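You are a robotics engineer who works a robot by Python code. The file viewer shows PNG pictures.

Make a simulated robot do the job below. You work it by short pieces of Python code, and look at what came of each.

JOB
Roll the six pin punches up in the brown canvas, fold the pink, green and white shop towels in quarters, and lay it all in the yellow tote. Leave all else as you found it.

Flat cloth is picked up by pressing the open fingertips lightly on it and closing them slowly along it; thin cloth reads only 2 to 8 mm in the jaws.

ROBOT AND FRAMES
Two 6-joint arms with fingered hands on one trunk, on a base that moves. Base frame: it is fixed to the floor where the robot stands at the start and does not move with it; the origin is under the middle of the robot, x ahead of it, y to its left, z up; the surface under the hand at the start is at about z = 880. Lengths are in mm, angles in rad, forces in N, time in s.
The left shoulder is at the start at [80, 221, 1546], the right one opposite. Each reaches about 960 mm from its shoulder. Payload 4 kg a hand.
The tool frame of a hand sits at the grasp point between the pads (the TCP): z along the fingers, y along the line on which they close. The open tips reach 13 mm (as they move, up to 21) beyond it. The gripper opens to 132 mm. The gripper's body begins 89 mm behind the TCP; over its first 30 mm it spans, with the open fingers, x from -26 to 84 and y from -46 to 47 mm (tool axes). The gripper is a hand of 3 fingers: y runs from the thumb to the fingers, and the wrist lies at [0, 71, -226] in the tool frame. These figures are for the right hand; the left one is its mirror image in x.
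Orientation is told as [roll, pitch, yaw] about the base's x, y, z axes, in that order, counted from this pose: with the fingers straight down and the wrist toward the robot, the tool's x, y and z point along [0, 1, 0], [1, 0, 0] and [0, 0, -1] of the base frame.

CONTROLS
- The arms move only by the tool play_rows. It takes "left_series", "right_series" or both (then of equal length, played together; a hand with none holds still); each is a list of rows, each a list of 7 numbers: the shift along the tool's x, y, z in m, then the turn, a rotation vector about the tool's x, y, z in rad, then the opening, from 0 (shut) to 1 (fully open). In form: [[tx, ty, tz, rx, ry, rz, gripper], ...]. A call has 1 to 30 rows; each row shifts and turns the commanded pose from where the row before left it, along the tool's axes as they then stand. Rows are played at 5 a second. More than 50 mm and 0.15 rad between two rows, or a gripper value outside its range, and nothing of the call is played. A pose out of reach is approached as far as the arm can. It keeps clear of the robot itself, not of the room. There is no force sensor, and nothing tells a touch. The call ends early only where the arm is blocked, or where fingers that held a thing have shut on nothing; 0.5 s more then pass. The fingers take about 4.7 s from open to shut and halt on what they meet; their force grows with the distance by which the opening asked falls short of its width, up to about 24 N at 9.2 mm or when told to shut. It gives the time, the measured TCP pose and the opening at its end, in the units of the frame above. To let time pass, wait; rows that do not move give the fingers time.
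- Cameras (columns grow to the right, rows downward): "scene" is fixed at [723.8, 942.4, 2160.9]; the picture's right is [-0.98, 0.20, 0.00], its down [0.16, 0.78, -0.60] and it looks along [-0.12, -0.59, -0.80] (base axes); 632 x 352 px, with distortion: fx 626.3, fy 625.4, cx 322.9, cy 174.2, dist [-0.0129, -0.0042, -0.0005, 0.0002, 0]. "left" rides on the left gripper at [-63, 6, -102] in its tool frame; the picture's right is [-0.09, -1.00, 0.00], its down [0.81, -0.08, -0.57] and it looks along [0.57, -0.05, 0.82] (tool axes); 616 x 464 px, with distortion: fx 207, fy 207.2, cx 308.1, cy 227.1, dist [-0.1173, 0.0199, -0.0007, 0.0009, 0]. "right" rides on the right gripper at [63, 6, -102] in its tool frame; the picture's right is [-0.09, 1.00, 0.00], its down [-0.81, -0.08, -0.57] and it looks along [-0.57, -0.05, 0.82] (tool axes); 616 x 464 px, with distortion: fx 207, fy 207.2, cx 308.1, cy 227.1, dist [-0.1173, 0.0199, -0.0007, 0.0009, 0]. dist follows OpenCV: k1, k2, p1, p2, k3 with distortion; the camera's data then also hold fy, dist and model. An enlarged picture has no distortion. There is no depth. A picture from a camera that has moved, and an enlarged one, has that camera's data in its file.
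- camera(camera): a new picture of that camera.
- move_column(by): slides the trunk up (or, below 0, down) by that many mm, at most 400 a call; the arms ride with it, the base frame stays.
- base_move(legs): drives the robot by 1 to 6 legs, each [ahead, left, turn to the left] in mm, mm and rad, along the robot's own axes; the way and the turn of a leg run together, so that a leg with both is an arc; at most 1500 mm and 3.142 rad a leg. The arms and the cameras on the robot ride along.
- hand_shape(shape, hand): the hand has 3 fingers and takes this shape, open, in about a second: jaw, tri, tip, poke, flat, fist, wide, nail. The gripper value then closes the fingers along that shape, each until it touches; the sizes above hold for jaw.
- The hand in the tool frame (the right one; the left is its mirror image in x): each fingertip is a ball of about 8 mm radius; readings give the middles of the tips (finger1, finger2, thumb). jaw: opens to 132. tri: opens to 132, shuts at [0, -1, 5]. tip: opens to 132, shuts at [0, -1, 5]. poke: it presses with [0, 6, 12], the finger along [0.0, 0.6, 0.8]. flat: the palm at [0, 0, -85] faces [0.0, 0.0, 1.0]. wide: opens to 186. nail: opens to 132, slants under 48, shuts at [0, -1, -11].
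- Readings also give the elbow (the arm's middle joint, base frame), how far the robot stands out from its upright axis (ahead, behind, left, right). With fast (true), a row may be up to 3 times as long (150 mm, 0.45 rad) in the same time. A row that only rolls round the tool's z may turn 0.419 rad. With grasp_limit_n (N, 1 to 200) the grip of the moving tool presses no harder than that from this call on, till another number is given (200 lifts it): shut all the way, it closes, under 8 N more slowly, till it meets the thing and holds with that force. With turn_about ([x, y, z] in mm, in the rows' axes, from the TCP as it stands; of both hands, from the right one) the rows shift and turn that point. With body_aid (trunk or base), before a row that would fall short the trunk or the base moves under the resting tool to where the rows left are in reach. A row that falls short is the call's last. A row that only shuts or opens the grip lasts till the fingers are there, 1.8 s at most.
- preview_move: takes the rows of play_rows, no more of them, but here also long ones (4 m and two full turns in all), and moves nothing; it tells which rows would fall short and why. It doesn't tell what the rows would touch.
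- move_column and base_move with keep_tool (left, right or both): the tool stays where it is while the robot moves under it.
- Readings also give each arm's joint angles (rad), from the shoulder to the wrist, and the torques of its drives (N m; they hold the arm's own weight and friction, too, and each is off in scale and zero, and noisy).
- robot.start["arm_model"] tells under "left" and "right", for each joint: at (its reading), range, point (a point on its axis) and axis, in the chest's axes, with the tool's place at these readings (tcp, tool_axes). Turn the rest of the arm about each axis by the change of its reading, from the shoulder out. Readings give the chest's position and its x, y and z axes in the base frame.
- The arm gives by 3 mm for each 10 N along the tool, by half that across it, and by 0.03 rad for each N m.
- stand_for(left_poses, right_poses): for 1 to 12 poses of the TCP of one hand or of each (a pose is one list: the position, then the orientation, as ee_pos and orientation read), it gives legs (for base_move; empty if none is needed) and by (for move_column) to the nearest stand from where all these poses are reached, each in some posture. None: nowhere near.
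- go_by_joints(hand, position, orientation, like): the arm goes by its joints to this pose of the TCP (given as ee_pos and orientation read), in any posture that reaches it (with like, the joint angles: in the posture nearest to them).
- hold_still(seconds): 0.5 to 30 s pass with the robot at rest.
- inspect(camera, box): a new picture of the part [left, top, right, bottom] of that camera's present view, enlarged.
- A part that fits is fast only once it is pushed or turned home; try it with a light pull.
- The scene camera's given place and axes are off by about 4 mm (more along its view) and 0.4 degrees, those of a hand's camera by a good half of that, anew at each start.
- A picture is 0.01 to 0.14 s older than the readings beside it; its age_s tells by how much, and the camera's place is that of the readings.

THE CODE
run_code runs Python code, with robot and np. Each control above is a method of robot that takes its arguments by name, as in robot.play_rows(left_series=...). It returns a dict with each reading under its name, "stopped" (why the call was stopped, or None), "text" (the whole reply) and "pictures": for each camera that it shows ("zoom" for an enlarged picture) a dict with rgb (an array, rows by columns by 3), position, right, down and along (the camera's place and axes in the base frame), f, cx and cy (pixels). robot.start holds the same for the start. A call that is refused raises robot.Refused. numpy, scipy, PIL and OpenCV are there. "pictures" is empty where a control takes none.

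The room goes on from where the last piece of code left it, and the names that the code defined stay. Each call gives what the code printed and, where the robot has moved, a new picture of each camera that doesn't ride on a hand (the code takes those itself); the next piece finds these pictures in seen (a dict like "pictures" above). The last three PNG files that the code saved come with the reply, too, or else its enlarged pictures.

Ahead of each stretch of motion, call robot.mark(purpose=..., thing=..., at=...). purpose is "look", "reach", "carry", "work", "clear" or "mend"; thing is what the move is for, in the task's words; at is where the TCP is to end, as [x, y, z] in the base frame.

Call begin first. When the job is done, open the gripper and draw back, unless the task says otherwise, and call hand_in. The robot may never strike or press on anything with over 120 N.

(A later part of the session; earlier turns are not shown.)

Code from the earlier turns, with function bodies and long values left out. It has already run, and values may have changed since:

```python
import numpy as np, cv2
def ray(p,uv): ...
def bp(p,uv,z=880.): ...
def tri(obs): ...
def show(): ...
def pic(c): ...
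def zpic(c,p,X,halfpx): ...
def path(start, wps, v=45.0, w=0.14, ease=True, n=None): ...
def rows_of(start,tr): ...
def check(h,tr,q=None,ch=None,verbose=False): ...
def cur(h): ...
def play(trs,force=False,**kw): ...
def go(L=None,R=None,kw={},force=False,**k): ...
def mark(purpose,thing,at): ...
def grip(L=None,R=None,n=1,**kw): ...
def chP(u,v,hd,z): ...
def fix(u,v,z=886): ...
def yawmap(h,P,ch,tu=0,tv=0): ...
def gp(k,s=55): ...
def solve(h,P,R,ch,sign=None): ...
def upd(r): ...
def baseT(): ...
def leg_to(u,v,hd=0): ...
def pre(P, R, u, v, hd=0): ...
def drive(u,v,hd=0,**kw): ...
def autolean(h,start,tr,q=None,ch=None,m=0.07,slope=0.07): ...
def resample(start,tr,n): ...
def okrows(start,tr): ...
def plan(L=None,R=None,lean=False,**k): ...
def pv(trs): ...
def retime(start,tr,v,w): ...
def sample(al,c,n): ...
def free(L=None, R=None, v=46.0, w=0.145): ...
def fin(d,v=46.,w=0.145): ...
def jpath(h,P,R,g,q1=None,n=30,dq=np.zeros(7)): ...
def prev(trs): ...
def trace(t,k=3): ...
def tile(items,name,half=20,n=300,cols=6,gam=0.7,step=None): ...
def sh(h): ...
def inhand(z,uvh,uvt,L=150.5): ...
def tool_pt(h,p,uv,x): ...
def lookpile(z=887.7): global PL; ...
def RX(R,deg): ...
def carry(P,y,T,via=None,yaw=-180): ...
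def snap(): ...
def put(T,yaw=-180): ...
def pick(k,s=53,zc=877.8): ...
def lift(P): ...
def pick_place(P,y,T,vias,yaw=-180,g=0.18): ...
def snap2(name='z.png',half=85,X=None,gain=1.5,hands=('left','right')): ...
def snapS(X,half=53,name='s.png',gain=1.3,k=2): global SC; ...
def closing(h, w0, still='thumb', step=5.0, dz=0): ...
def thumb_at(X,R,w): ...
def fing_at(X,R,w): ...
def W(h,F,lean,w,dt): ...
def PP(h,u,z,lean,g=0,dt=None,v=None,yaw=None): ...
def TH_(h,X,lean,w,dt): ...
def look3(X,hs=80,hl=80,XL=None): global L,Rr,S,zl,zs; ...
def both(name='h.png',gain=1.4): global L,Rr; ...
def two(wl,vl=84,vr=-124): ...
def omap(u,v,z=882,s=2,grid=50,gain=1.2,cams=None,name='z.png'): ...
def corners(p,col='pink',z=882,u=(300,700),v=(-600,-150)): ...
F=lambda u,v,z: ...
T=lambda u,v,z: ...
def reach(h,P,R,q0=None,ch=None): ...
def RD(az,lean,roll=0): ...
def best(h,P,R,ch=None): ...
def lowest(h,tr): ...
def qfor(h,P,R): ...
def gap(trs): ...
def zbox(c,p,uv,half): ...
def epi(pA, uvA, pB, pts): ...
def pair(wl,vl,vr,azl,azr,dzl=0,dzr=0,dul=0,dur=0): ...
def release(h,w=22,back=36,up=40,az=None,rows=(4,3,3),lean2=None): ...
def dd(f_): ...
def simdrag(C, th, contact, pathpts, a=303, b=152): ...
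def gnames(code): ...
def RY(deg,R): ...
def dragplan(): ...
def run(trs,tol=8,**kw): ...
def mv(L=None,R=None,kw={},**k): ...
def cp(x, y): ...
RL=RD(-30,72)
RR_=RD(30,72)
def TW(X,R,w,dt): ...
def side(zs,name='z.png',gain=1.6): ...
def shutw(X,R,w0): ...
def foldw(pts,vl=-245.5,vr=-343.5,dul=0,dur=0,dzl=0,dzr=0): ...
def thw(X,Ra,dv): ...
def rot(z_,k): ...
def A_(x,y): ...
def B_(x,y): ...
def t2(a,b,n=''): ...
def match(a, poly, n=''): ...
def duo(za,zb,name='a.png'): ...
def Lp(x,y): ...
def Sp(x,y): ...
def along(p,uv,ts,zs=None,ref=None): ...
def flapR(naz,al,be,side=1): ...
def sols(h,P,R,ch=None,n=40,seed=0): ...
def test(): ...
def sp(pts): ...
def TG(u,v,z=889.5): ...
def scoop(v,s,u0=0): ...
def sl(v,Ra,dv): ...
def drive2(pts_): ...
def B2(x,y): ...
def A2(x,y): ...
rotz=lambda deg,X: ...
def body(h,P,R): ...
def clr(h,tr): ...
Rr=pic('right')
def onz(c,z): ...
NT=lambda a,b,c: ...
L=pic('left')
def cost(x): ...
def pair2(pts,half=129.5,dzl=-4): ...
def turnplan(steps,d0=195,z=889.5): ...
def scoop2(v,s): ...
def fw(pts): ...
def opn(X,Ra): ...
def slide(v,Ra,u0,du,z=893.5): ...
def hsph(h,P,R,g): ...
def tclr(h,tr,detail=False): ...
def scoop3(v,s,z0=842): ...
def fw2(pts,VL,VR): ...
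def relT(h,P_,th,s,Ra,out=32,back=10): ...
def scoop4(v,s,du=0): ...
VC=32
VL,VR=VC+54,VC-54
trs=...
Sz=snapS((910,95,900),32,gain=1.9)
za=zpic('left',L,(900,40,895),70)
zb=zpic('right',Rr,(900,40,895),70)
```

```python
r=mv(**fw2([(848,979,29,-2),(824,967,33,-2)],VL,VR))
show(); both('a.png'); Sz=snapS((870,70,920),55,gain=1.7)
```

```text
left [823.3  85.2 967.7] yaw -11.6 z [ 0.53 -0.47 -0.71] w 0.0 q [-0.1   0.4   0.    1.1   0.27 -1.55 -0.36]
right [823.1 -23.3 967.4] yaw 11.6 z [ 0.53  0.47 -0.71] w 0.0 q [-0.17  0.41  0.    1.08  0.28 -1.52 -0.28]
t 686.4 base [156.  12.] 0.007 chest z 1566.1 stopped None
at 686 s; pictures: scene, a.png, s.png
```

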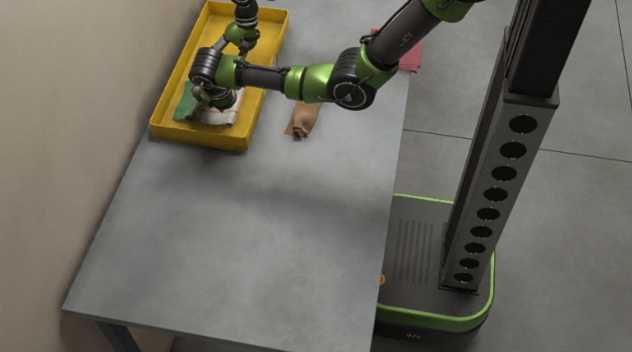

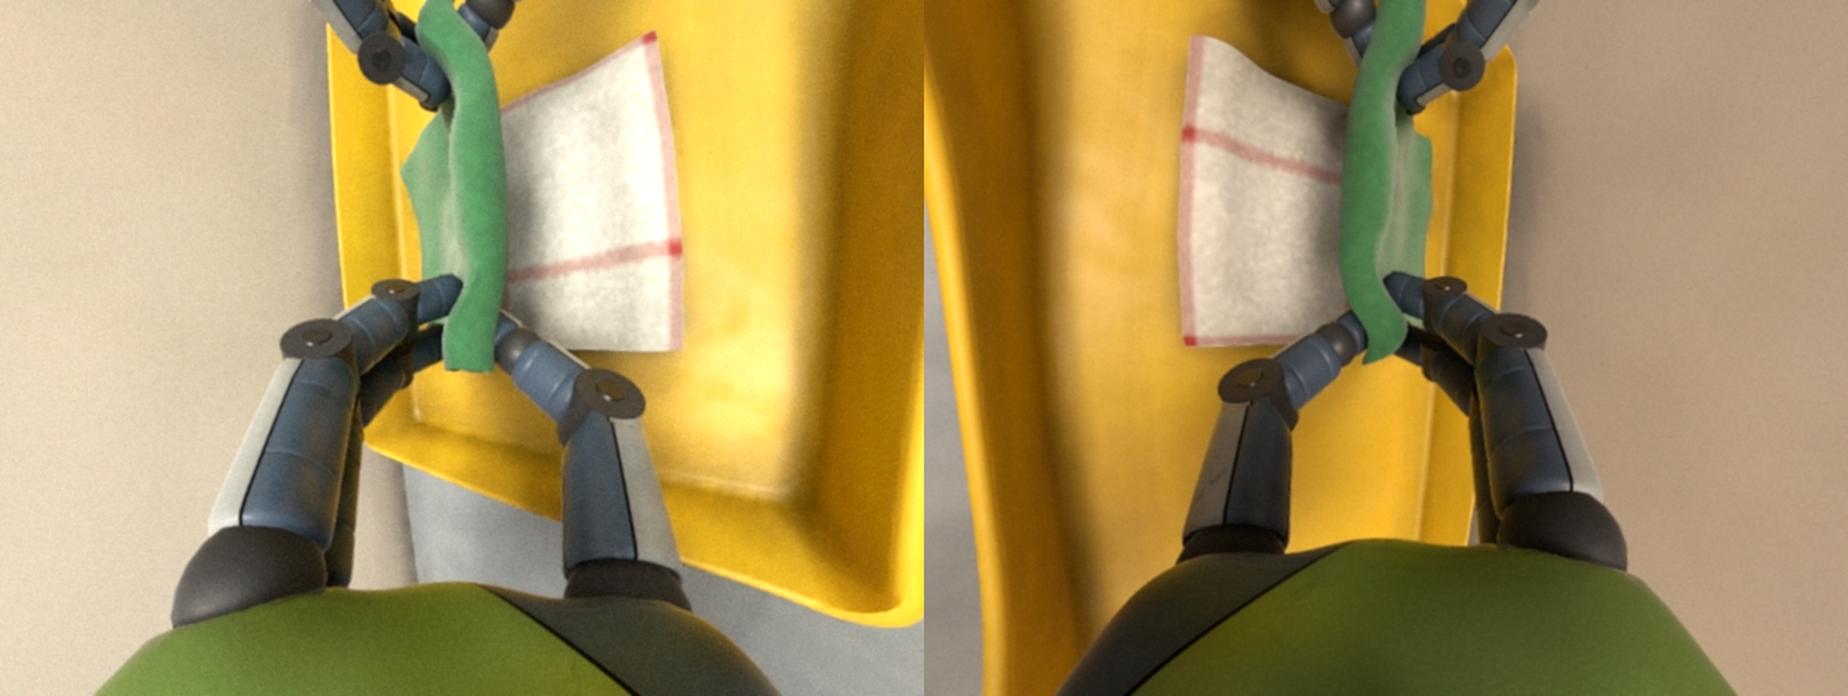

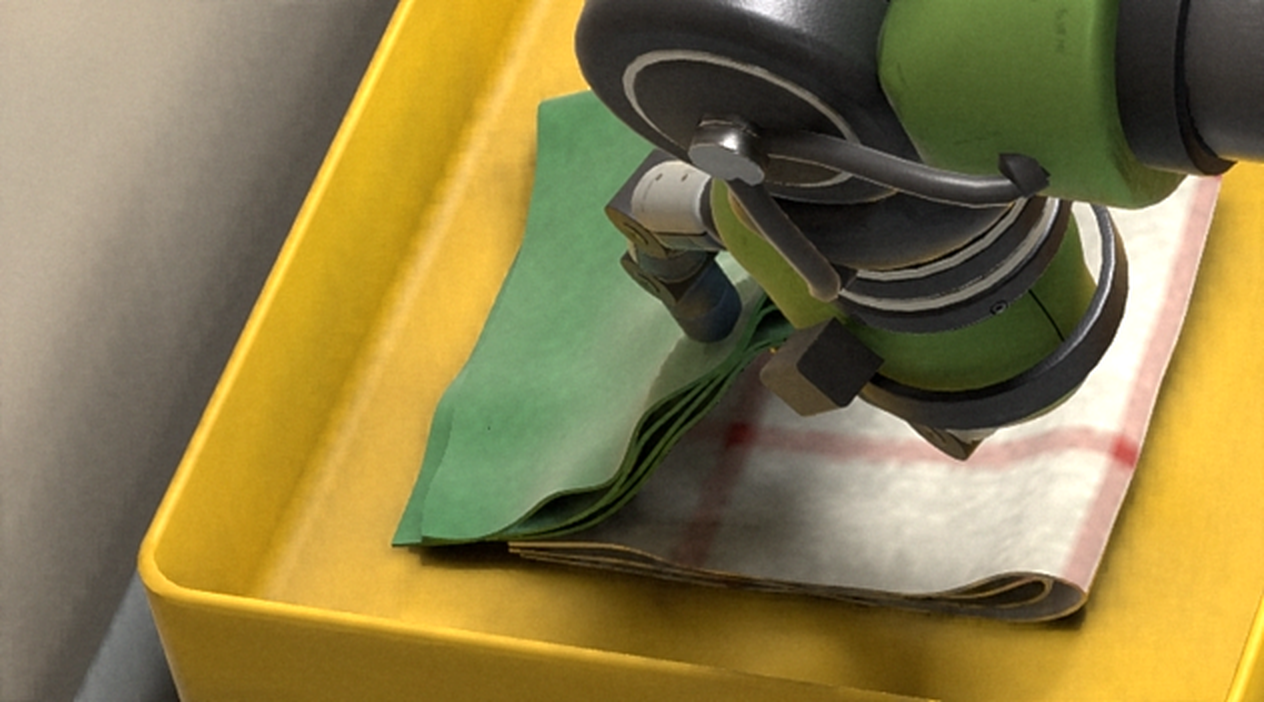

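```python
for px,z in (((392,545),887),((421,541),890),((500,540),893),((510,543),890)):
    print(bp(Sz,(px[0]/2,px[1]/2),z).round())
mark('carry','green shop towel',(784,VR,918))
r=mv(**fw2([(803,946,38,-2),(790,928,42,-2),(784,918,44,-2)],VL,VR))
Lw=relT('left',np.array([784,VL,918]),44,1,RL); Rw=relT('right',np.array([784,VR,918]),44,-1,RR_)
trs=plan(L=Lw,R=Rw); print(tclr('left',trs['left']),tclr('right',trs['right']),gap(trs))
mark('clear','green shop towel',tuple(Rw[-1][0]))
r=run(trs)
show(); both('a.png'); Sz=snapS((840,50,900),70,gain=1.6); omap((680,980),(-120,220),cams=[L,Rr],s=2,z=898,name='w.png')
```

```text
[924. 111. 887.]
[916. 111. 890.]
[896. 110. 893.]
[895. 108. 890.]
{'near': 11, 'far': 128, 'left': 15, 'right': 398, 'floor': 18, 'wall': 162} {'near': 11, 'far': 128, 'left': 172, 'right': 197, 'floor': 18, 'wall': 162} 42
left [787.2 116.6 989. ] yaw -10.8 z [ 0.43 -0.47 -0.77] w 40.2 q [-0.04  0.36  0.    1.25  0.28 -1.8  -0.35]
right [786.8 -54.2 988.2] yaw 10.5 z [ 0.43  0.48 -0.77] w 39.8 q [-0.11  0.36  0.    1.25  0.3  -1.77 -0.27]
t 690.7 base [156.  12.] 0.007 chest z 1566.1 stopped None
at 691 s; pictures: scene, s.png, _o.png, w.png
```

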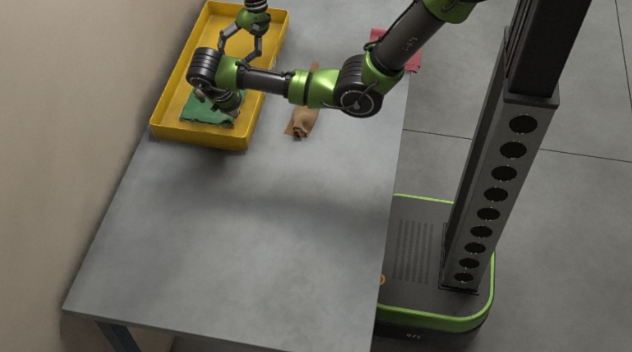

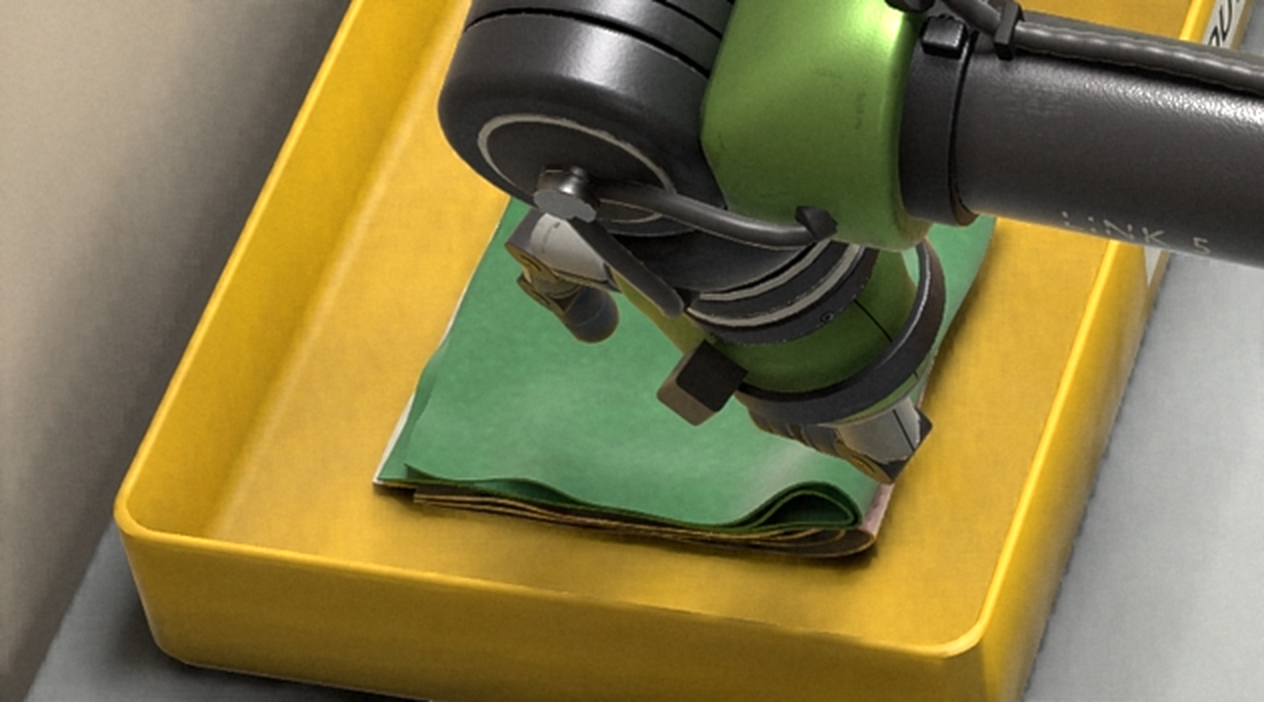

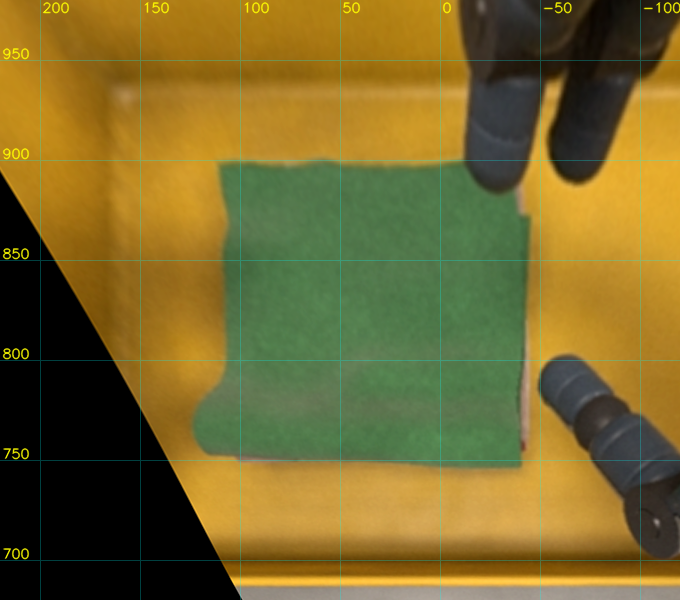

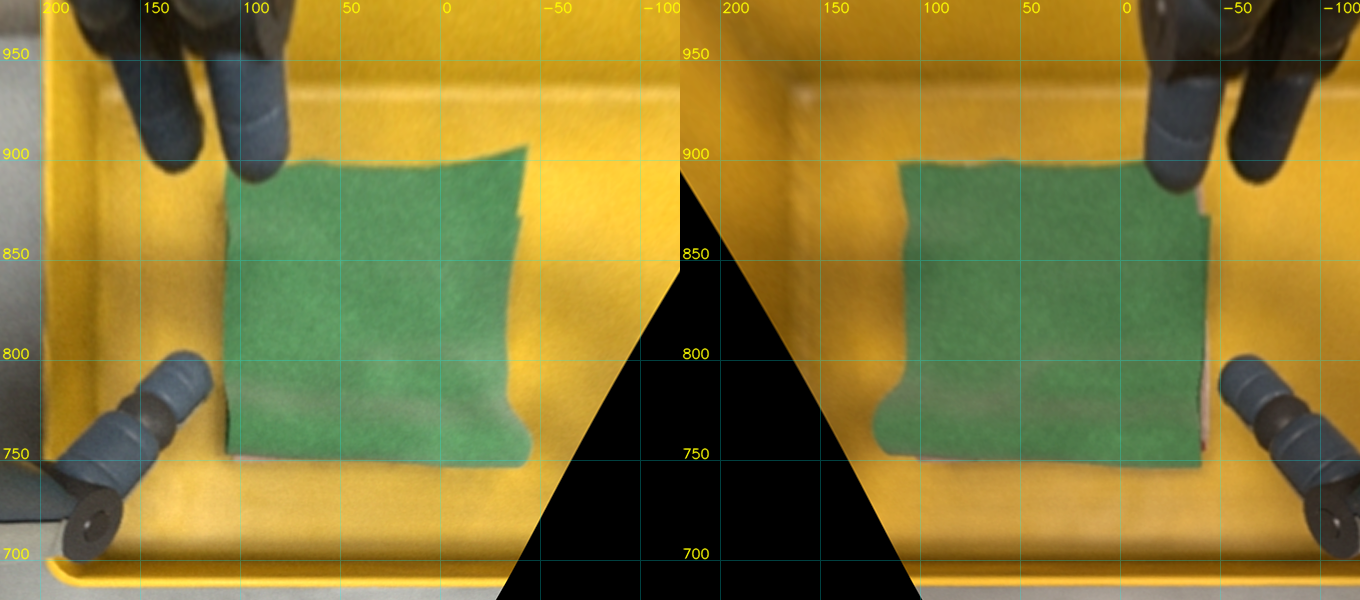

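```python
mark('reach','pink shop towel',(246,-365,875))
r=drive(-145,-300)
show(); both('a.png'); S=pic('scene'); omap((220,540),(-430,-140),cams=[S,L,Rr],s=2,z=887); Sz=snapS((840,50,900),70,gain=1.6)
```

```text
left [ 483.7 -200.   989.9] yaw -11.3 z [ 0.43 -0.48 -0.77] w 40.2 q [-0.04  0.35  0.    1.26  0.28 -1.8  -0.35]
right [ 482.  -370.9  989. ] yaw 10.0 z [ 0.44  0.47 -0.77] w 39.8 q [-0.11  0.35  0.    1.25  0.3  -1.77 -0.27]
t 693.9 base [-146. -301.] -0.003 chest z 1566.1 stopped None
at 694 s; pictures: scene, _o.png, z.png, s.png
```

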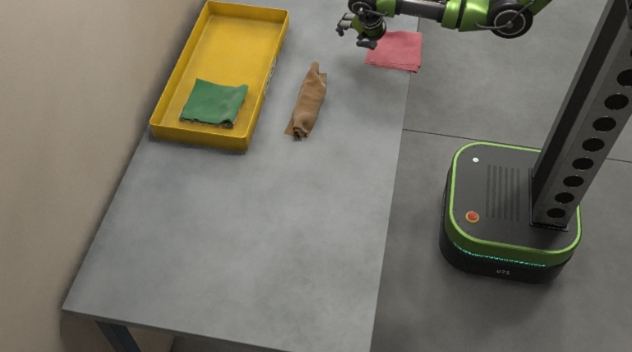

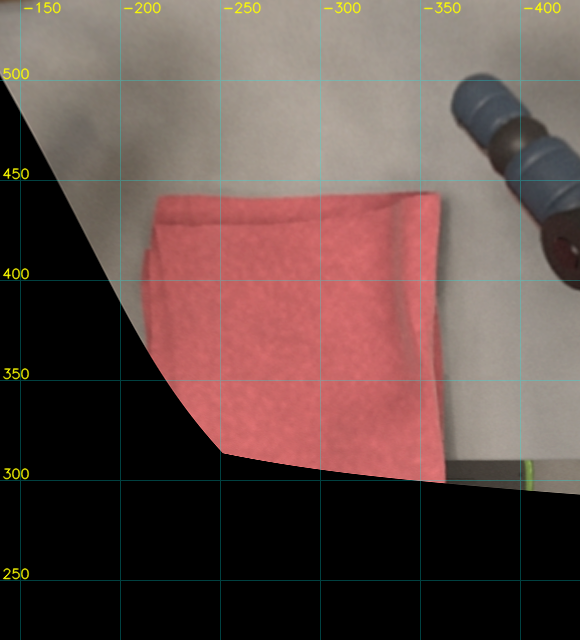

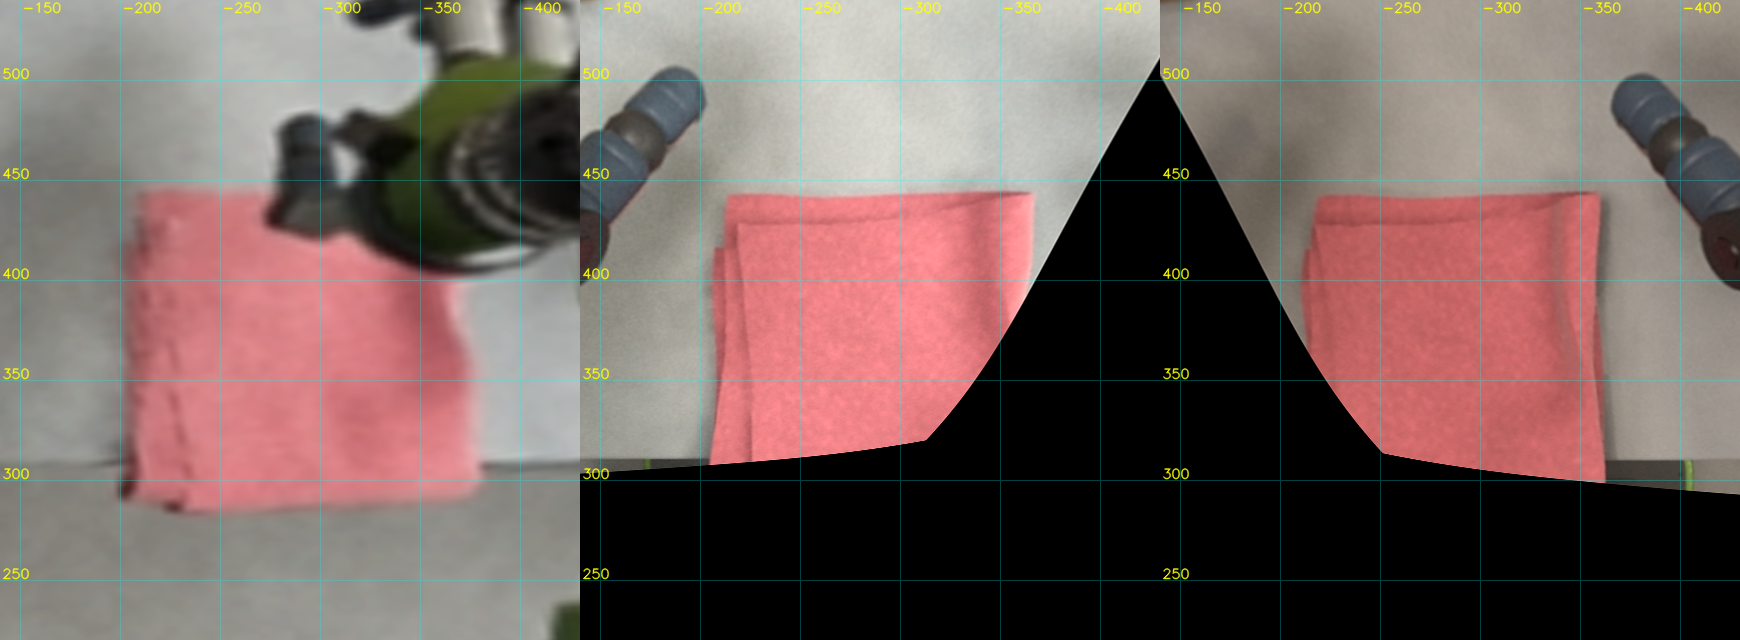

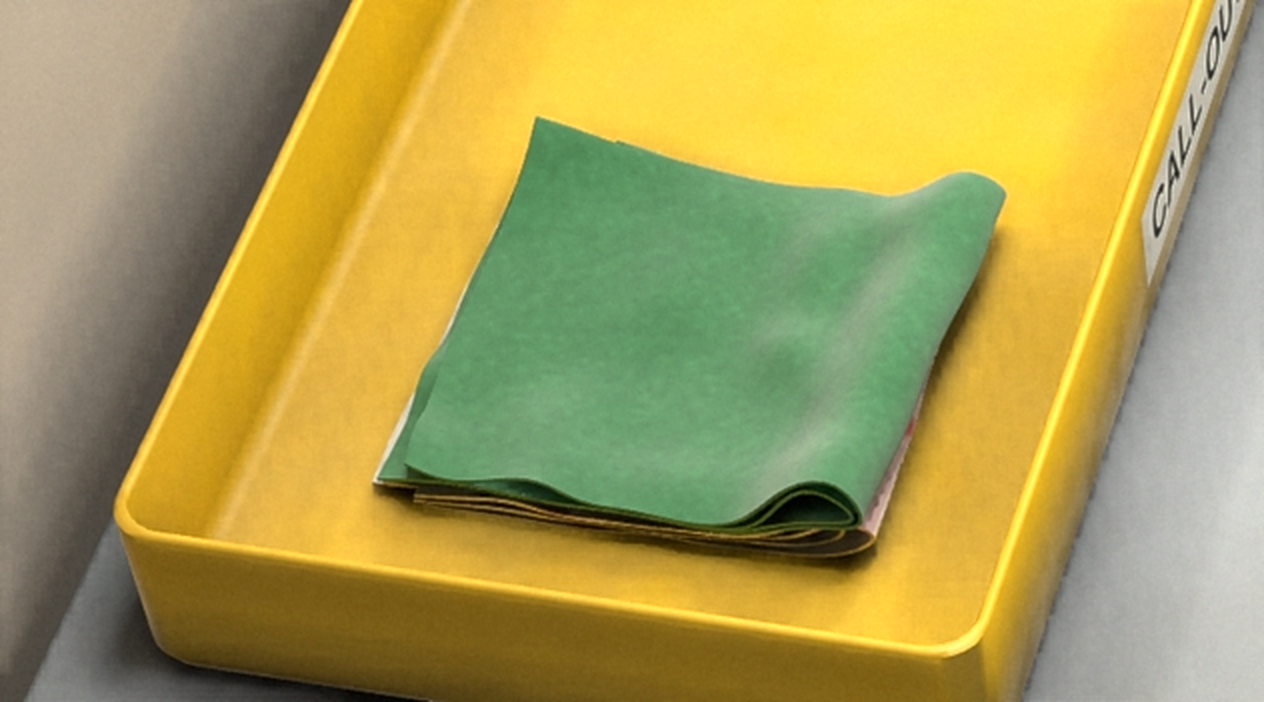

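```python
Lw=[TW((410,-228,930),RY(40,RL),48,-3)]+slide(-243,RL,365,11)[1:]; Rw=[TW((410,-350,930),RY(40,RR_),48,-3)]+slide(-337,RR_,365,12)[1:]
Lw+=[TW((350,-241,914),RY(36,RL),50,-2),TW((258,-218,912),RY(10,RL),50,-4),TW((240,-212,842),RL,52,-4)]
Rw+=[TW((350,-339,914),RY(36,RR_),50,-2),TW((258,-362,912),RY(10,RR_),50,-4),TW((240,-370,842),RR_,52,-4)]
trs=plan(L=Lw,R=Rw); print(gap(trs),prev(trs))
mark('work','pink shop towel',tuple(Rw[3][0]))
r=mv(L=Lw[:4],R=Rw[:4])
mark('reach','pink shop towel',tuple(Rw[-1][0]))
r=mv(L=Lw[4:],R=Rw[4:])
show(); both('a.png'); Sz=snapS((350,-285,882),60)
```

```text
25 True
left [ 246.8 -215.4  875.1] yaw -29.7 z [ 0.82 -0.48 -0.31] w 51.4 q [-0.26 -0.45  0.    1.51  0.28 -0.53 -0.47]
right [ 246.8 -365.5  875.8] yaw 30.3 z [ 0.83  0.47 -0.31] w 51.5 q [-0.39 -0.44  0.    1.51  0.14 -0.52 -0.23]
t 700.1 base [-146. -301.] -0.003 chest z 1566.1 stopped None
at 700 s; pictures: scene, a.png, s.png
```

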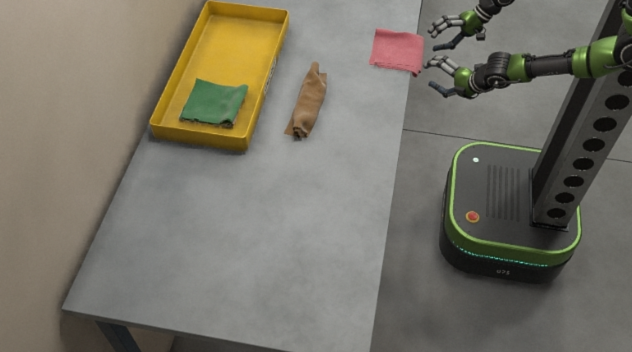

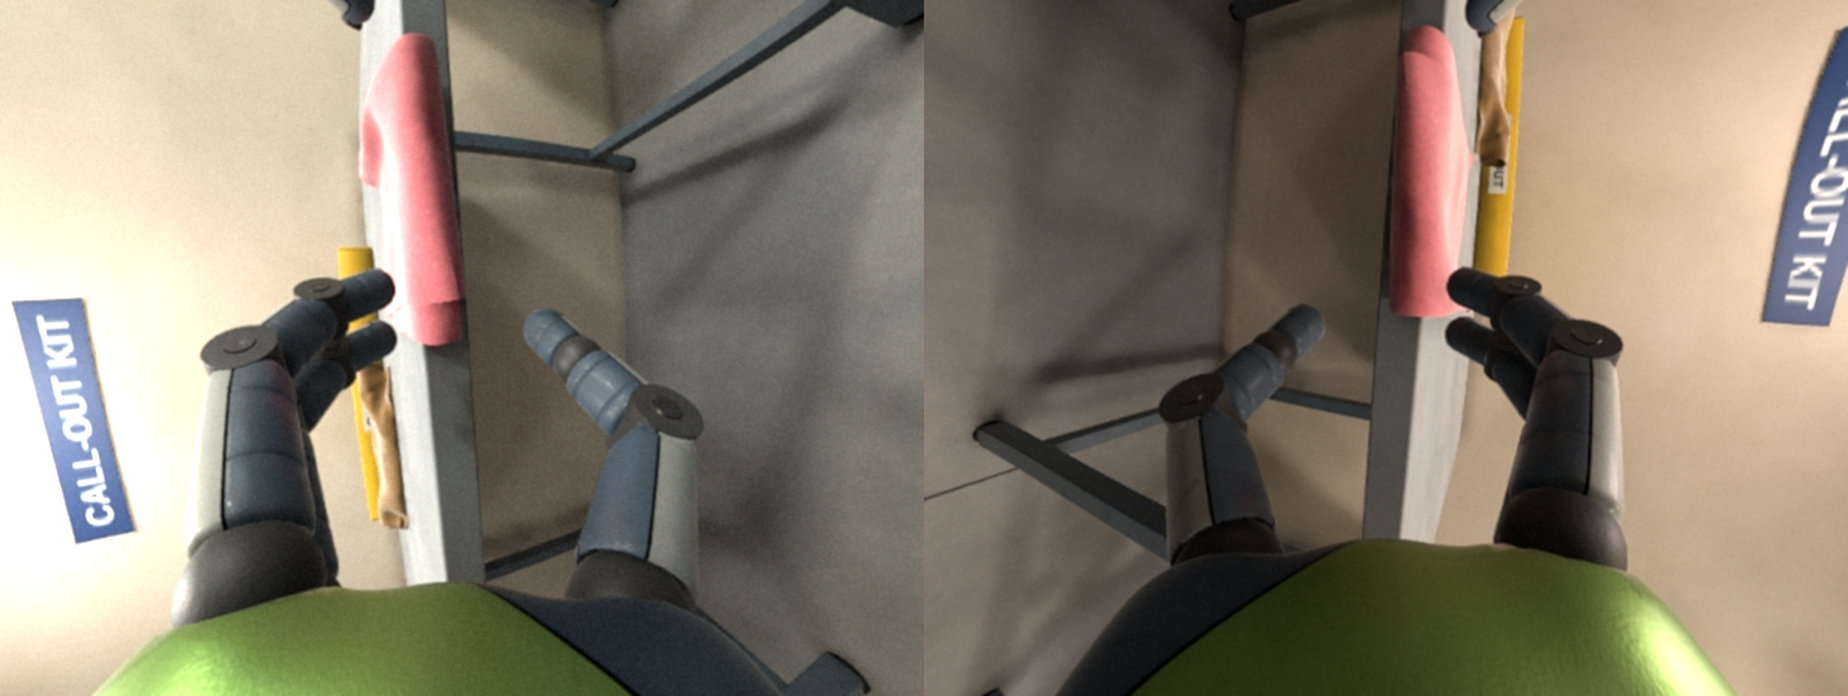

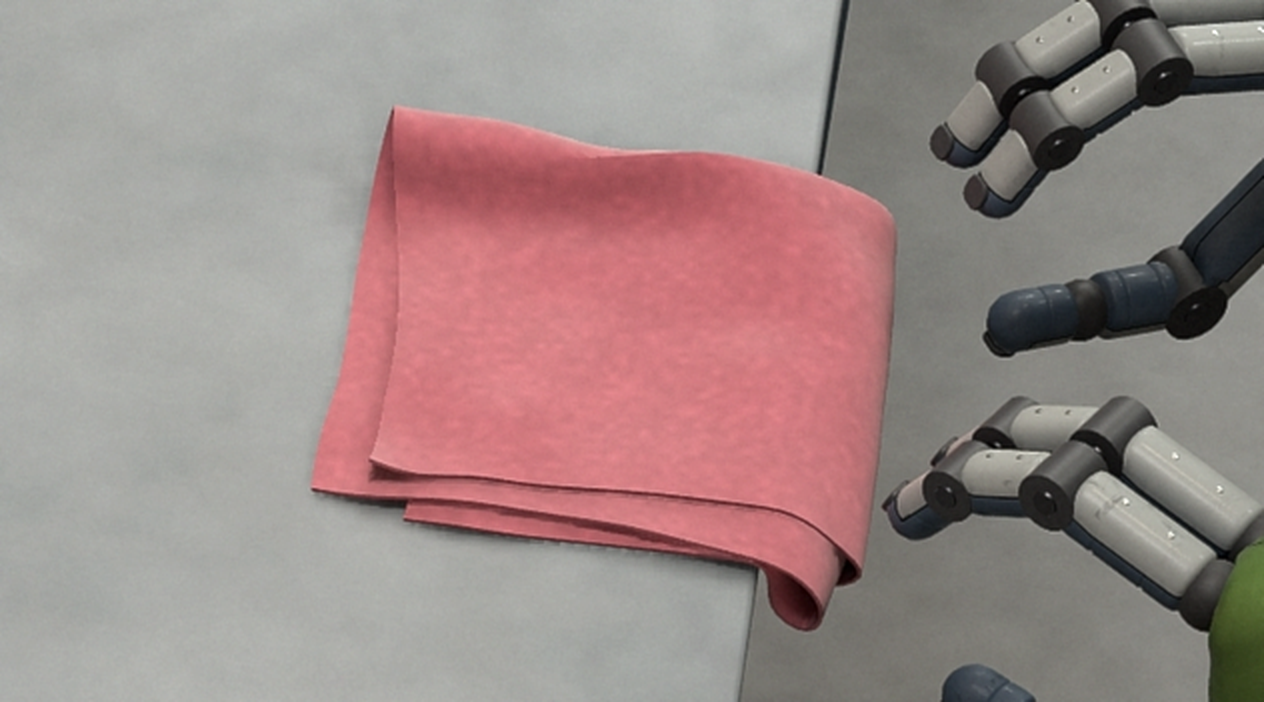

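```python
print('outer left',tri([cp(463,299),cp(1401,54)]))
print('inner left',tri([cp(440,345),cp(1422,26)]))
print('right end',tri([cp(433,42),cp(1393,313)]),tri([cp(414,32),cp(1415,317)]))
```

```text
outer left (array([ 279.24998689, -226.20658835,  861.29711651]), [np.float64(0.7651992609391428), np.float64(0.7651992609391253)])
inner left (array([ 288.77528032, -203.52294907,  870.7397578 ]), [np.float64(1.0296375877956776), np.float64(1.0296375877955632)])
right end (array([ 287.47605594, -362.70112756,  864.99003649]), [np.float64(1.1800727507098274), np.float64(1.1800727507097297)]) (array([ 284.38658533, -363.68002888,  876.81503053]), [np.float64(2.4257605582453747), np.float64(2.4257605582452597)])
at 700 s; pictures: none, as the robot has not moved
```

```python
vl,vr=-243,-344
trs=plan(L=scoop4(vl,1,1),R=scoop4(vr,-1,1.5)); print(gap(trs),len(trs['left']))
mark('reach','pink shop towel',tuple(trs['right'][-1][0]))
r=run(trs)
show(); both('a.png'); Sz=snapS((330,-285,882),60)
```

```text
34 11
left [ 295.3 -244.8  897.6] yaw -30.3 z [ 0.82 -0.48 -0.31] w 37.1 q [-0.34 -0.36  0.    1.53  0.17 -0.62 -0.3 ]
right [ 296.3 -341.2  897.9] yaw 30.3 z [ 0.82  0.48 -0.31] w 36.5 q [-0.4  -0.34  0.    1.52  0.11 -0.63 -0.2 ]
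t 703.5 base [-146. -301.] -0.003 chest z 1566.1 stopped None
at 704 s; pictures: scene, a.png, s.png
```

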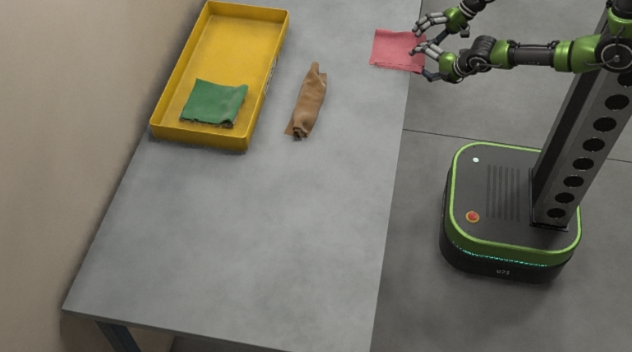

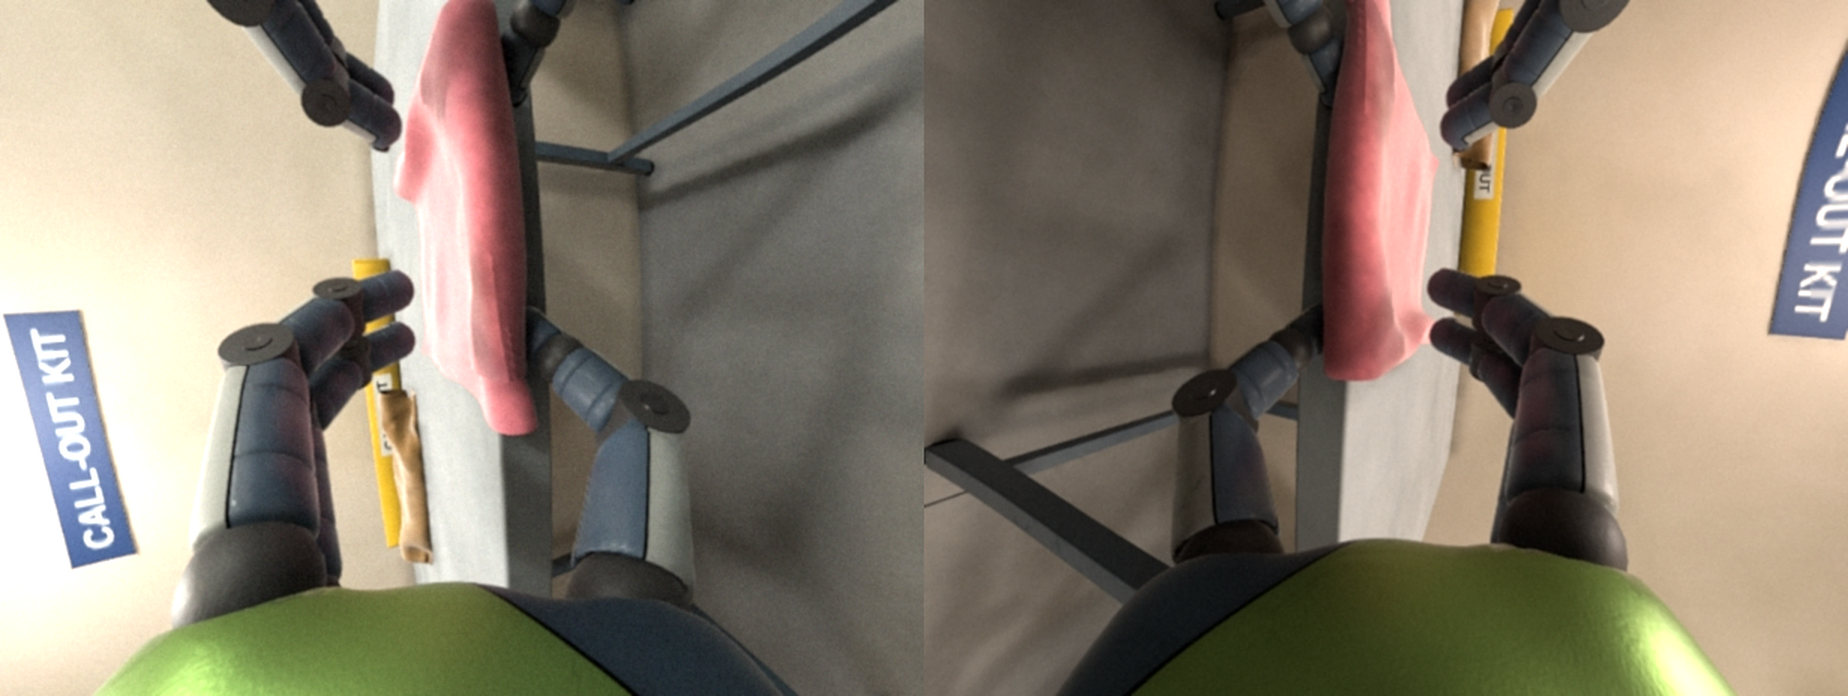

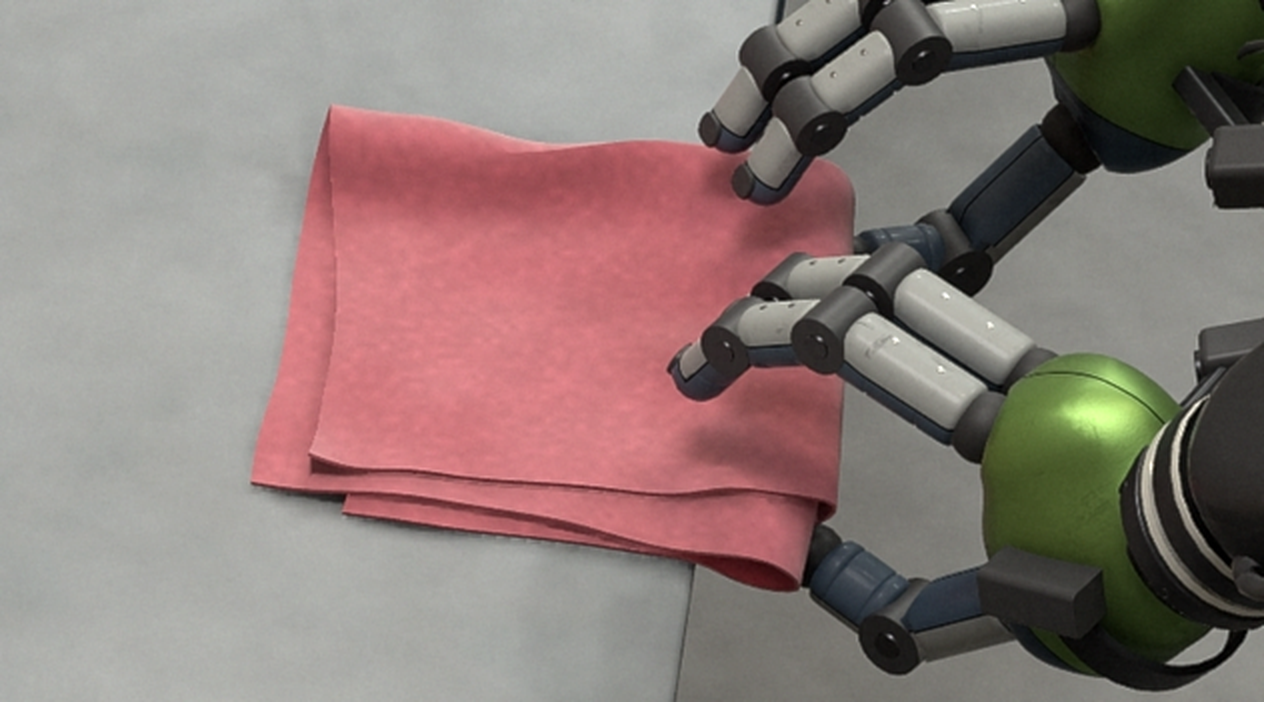

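```python
mark('reach','pink shop towel',(294,-344,888))
r=mv(L=shutw((294,vl,877.5),RL,36),R=shutw((294,vr,877.5),RR_,36))
show()
VL,VR=vl-0.3,vr+0.3; HS=(VL-VR)/2
mark('carry','pink shop towel',(890,-28,1125))
r=mv(**fw2([(295,915,6,-2),(304,965,16,-3),(334,1030,24,-3),(400,1088,26,-3),(490,1118,26,-3),(595,1126,26,-5)],VL,VR))
show(); both('a.png')
```

```text
left [ 292.3 -241.7  888.1] yaw -30.2 z [ 0.82 -0.48 -0.31] w 0.0 q [-0.32 -0.35  0.    1.5   0.19 -0.6  -0.32]
right [ 294.7 -343.3  888.4] yaw 30.4 z [ 0.82  0.48 -0.31] w 11.0 q [-0.4  -0.33  0.    1.48  0.12 -0.6  -0.21]
t 705.5 base [-146. -301.] -0.003 chest z 1566.1 stopped None
left [ 596.6 -242.6 1124.1] yaw -13.4 z [ 0.61 -0.47 -0.64] w 0.0 q [-0.12  0.56  0.    1.28  0.26 -1.76 -0.28]
right [ 597.4 -342.5 1124.1] yaw 13.2 z [ 0.61  0.48 -0.64] w 10.9 q [-0.15  0.57  0.    1.26  0.26 -1.74 -0.26]
t 710.5 base [-146. -301.] -0.003 chest z 1566.1 stopped None
at 711 s; pictures: scene, a.png
```

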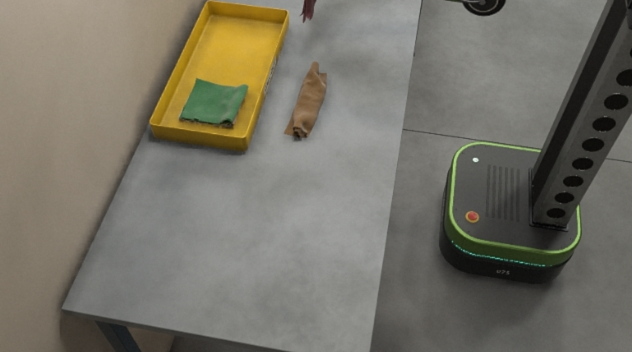

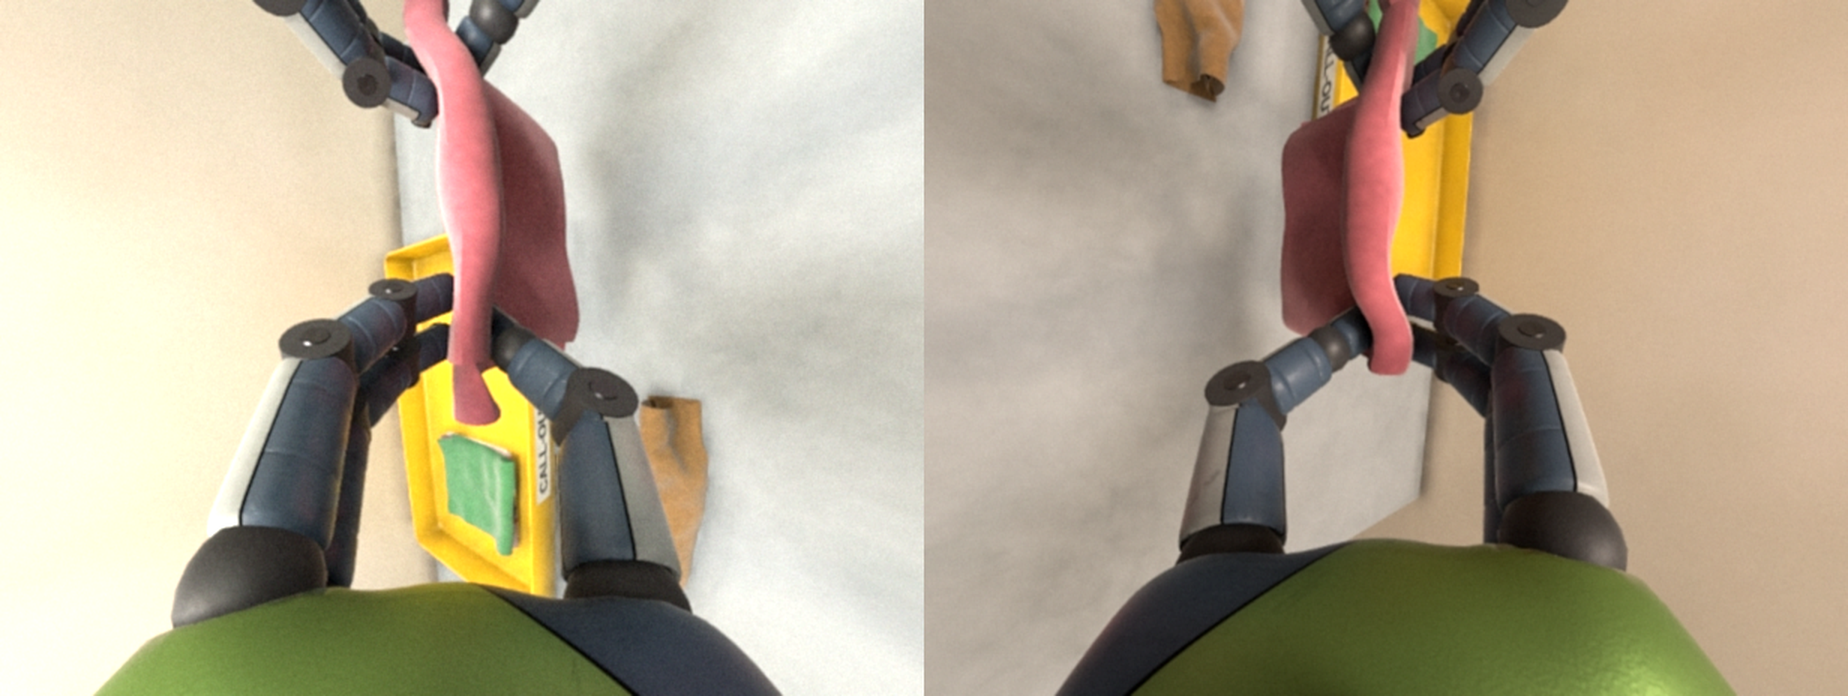

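```python
VC=24
r=drive(152,16)
show(); both('a.png'); Sz=snapS((895,60,990),70,gain=1.5)
```

```text
left [ 893.4   78.3 1124.6] yaw -13.1 z [ 0.61 -0.47 -0.64] w 0.0 q [-0.12  0.56  0.    1.28  0.26 -1.76 -0.28]
right [ 894.5  -21.7 1125.3] yaw 13.5 z [ 0.6   0.48 -0.64] w 10.9 q [-0.15  0.57  0.    1.26  0.26 -1.74 -0.26]
t 716.6 base [151.  20.] 0.004 chest z 1566.1 stopped None
at 718 s; pictures: scene, a.png, s.png
```

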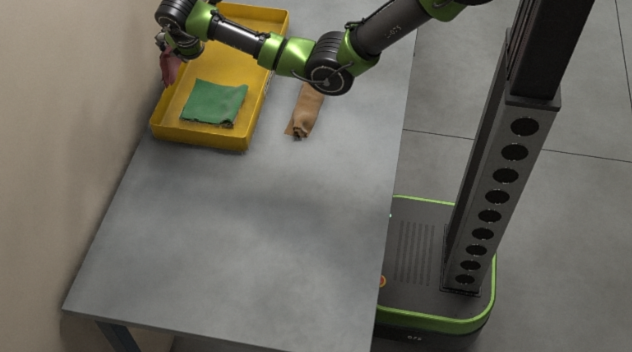

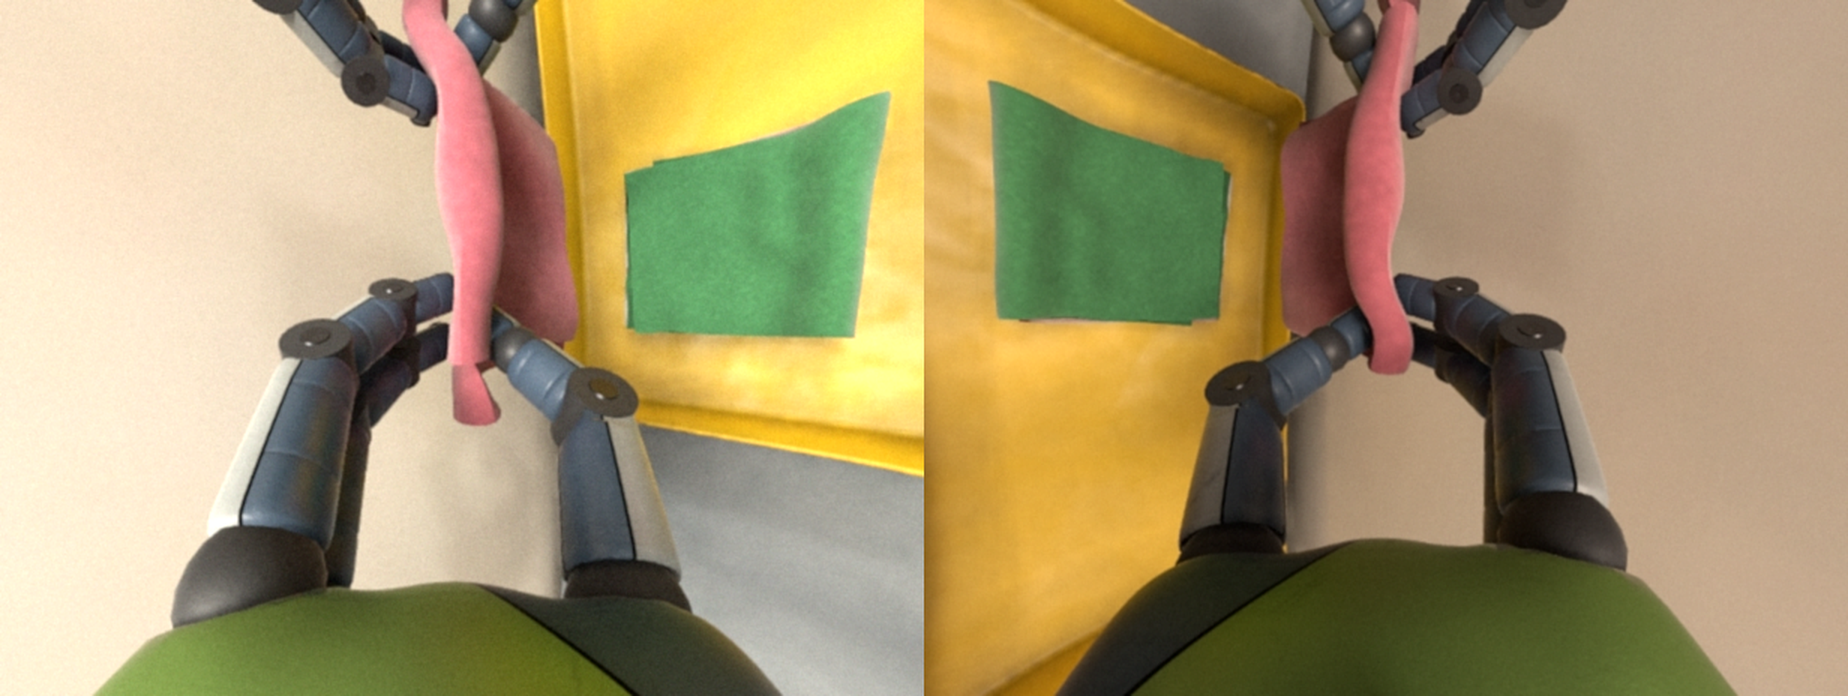

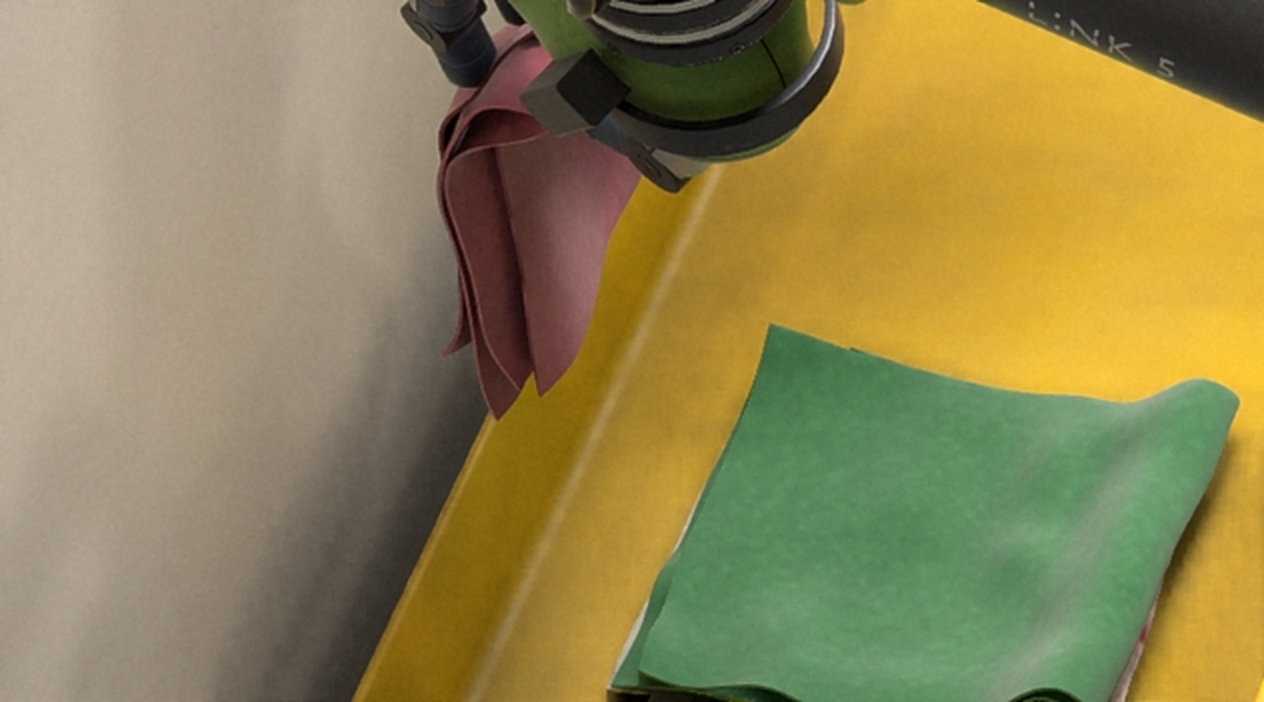

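```python
print('layer1',tri([cp(572,341),cp(1293,130),(Sz,(540/2,396/2))]))
print('right',tri([cp(557,147),cp(1286,325)]))
for px,vs in (((540,396),(98,106)),((521,392),(110,118)),((498,419),(104,112)),((442,357),(96,104))):
    d=ray(Sz,(px[0]/2,px[1]/2))[0]; o=np.array(Sz['position'])
    for vv in vs: print(px,vv,(o+d*(vv-o[1])/d[1]).round())
```

```text
layer1 (array([ 904.8410307 ,  101.26609737, 1011.03293537]), [np.float64(1.491291563888671), np.float64(1.1321919510330902), np.float64(0.3678907977970222)])
right (array([ 914.22922855,  -34.1344431 , 1000.362578  ]), [np.float64(2.2906708688798876), np.float64(2.2906708688797943)])
(540, 396) 98 [ 907.   98. 1007.]
(540, 396) 106 [ 903.  106. 1016.]
(521, 392) 110 [ 906.  110. 1021.]
(521, 392) 118 [ 901.  118. 1030.]
(498, 419) 104 [ 919.  104. 1002.]
(498, 419) 112 [ 914.  112. 1011.]
(442, 357) 96 [ 935.   96. 1016.]
(442, 357) 104 [ 931.  104. 1024.]
at 718 s; pictures: none, as the robot has not moved
```

```python
VL,VR=VC+50.2,VC-50.2
mark('carry','pink shop towel',(783,VR,930))
trs=plan(**fw2([(897,1070,26,-2),(908,1028,26,-3),(906,1008,26,-2),(884,1002,27,-2),(860,993,28,-2)],VL,VR))
print(tclr('left',trs['left']))
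r=run(trs)
show(); both('a.png'); Sz=snapS((890,80,930),45,gain=1.8)
```

```text
{'near': 106, 'far': 67, 'left': 78, 'right': 394, 'floor': 93, 'wall': 60}
left [860.4  74.6 992.7] yaw -12.7 z [ 0.58 -0.48 -0.66] w 0.0 q [-0.12  0.48  0.    1.03  0.27 -1.47 -0.36]
right [860.5 -25.4 993.1] yaw 12.4 z [ 0.59  0.48 -0.66] w 9.1 q [-0.15  0.48  0.    1.03  0.27 -1.46 -0.33]
t 720.9 base [151.  20.] 0.004 chest z 1566.1 stopped None
at 722 s; pictures: scene, a.png, s.png
```

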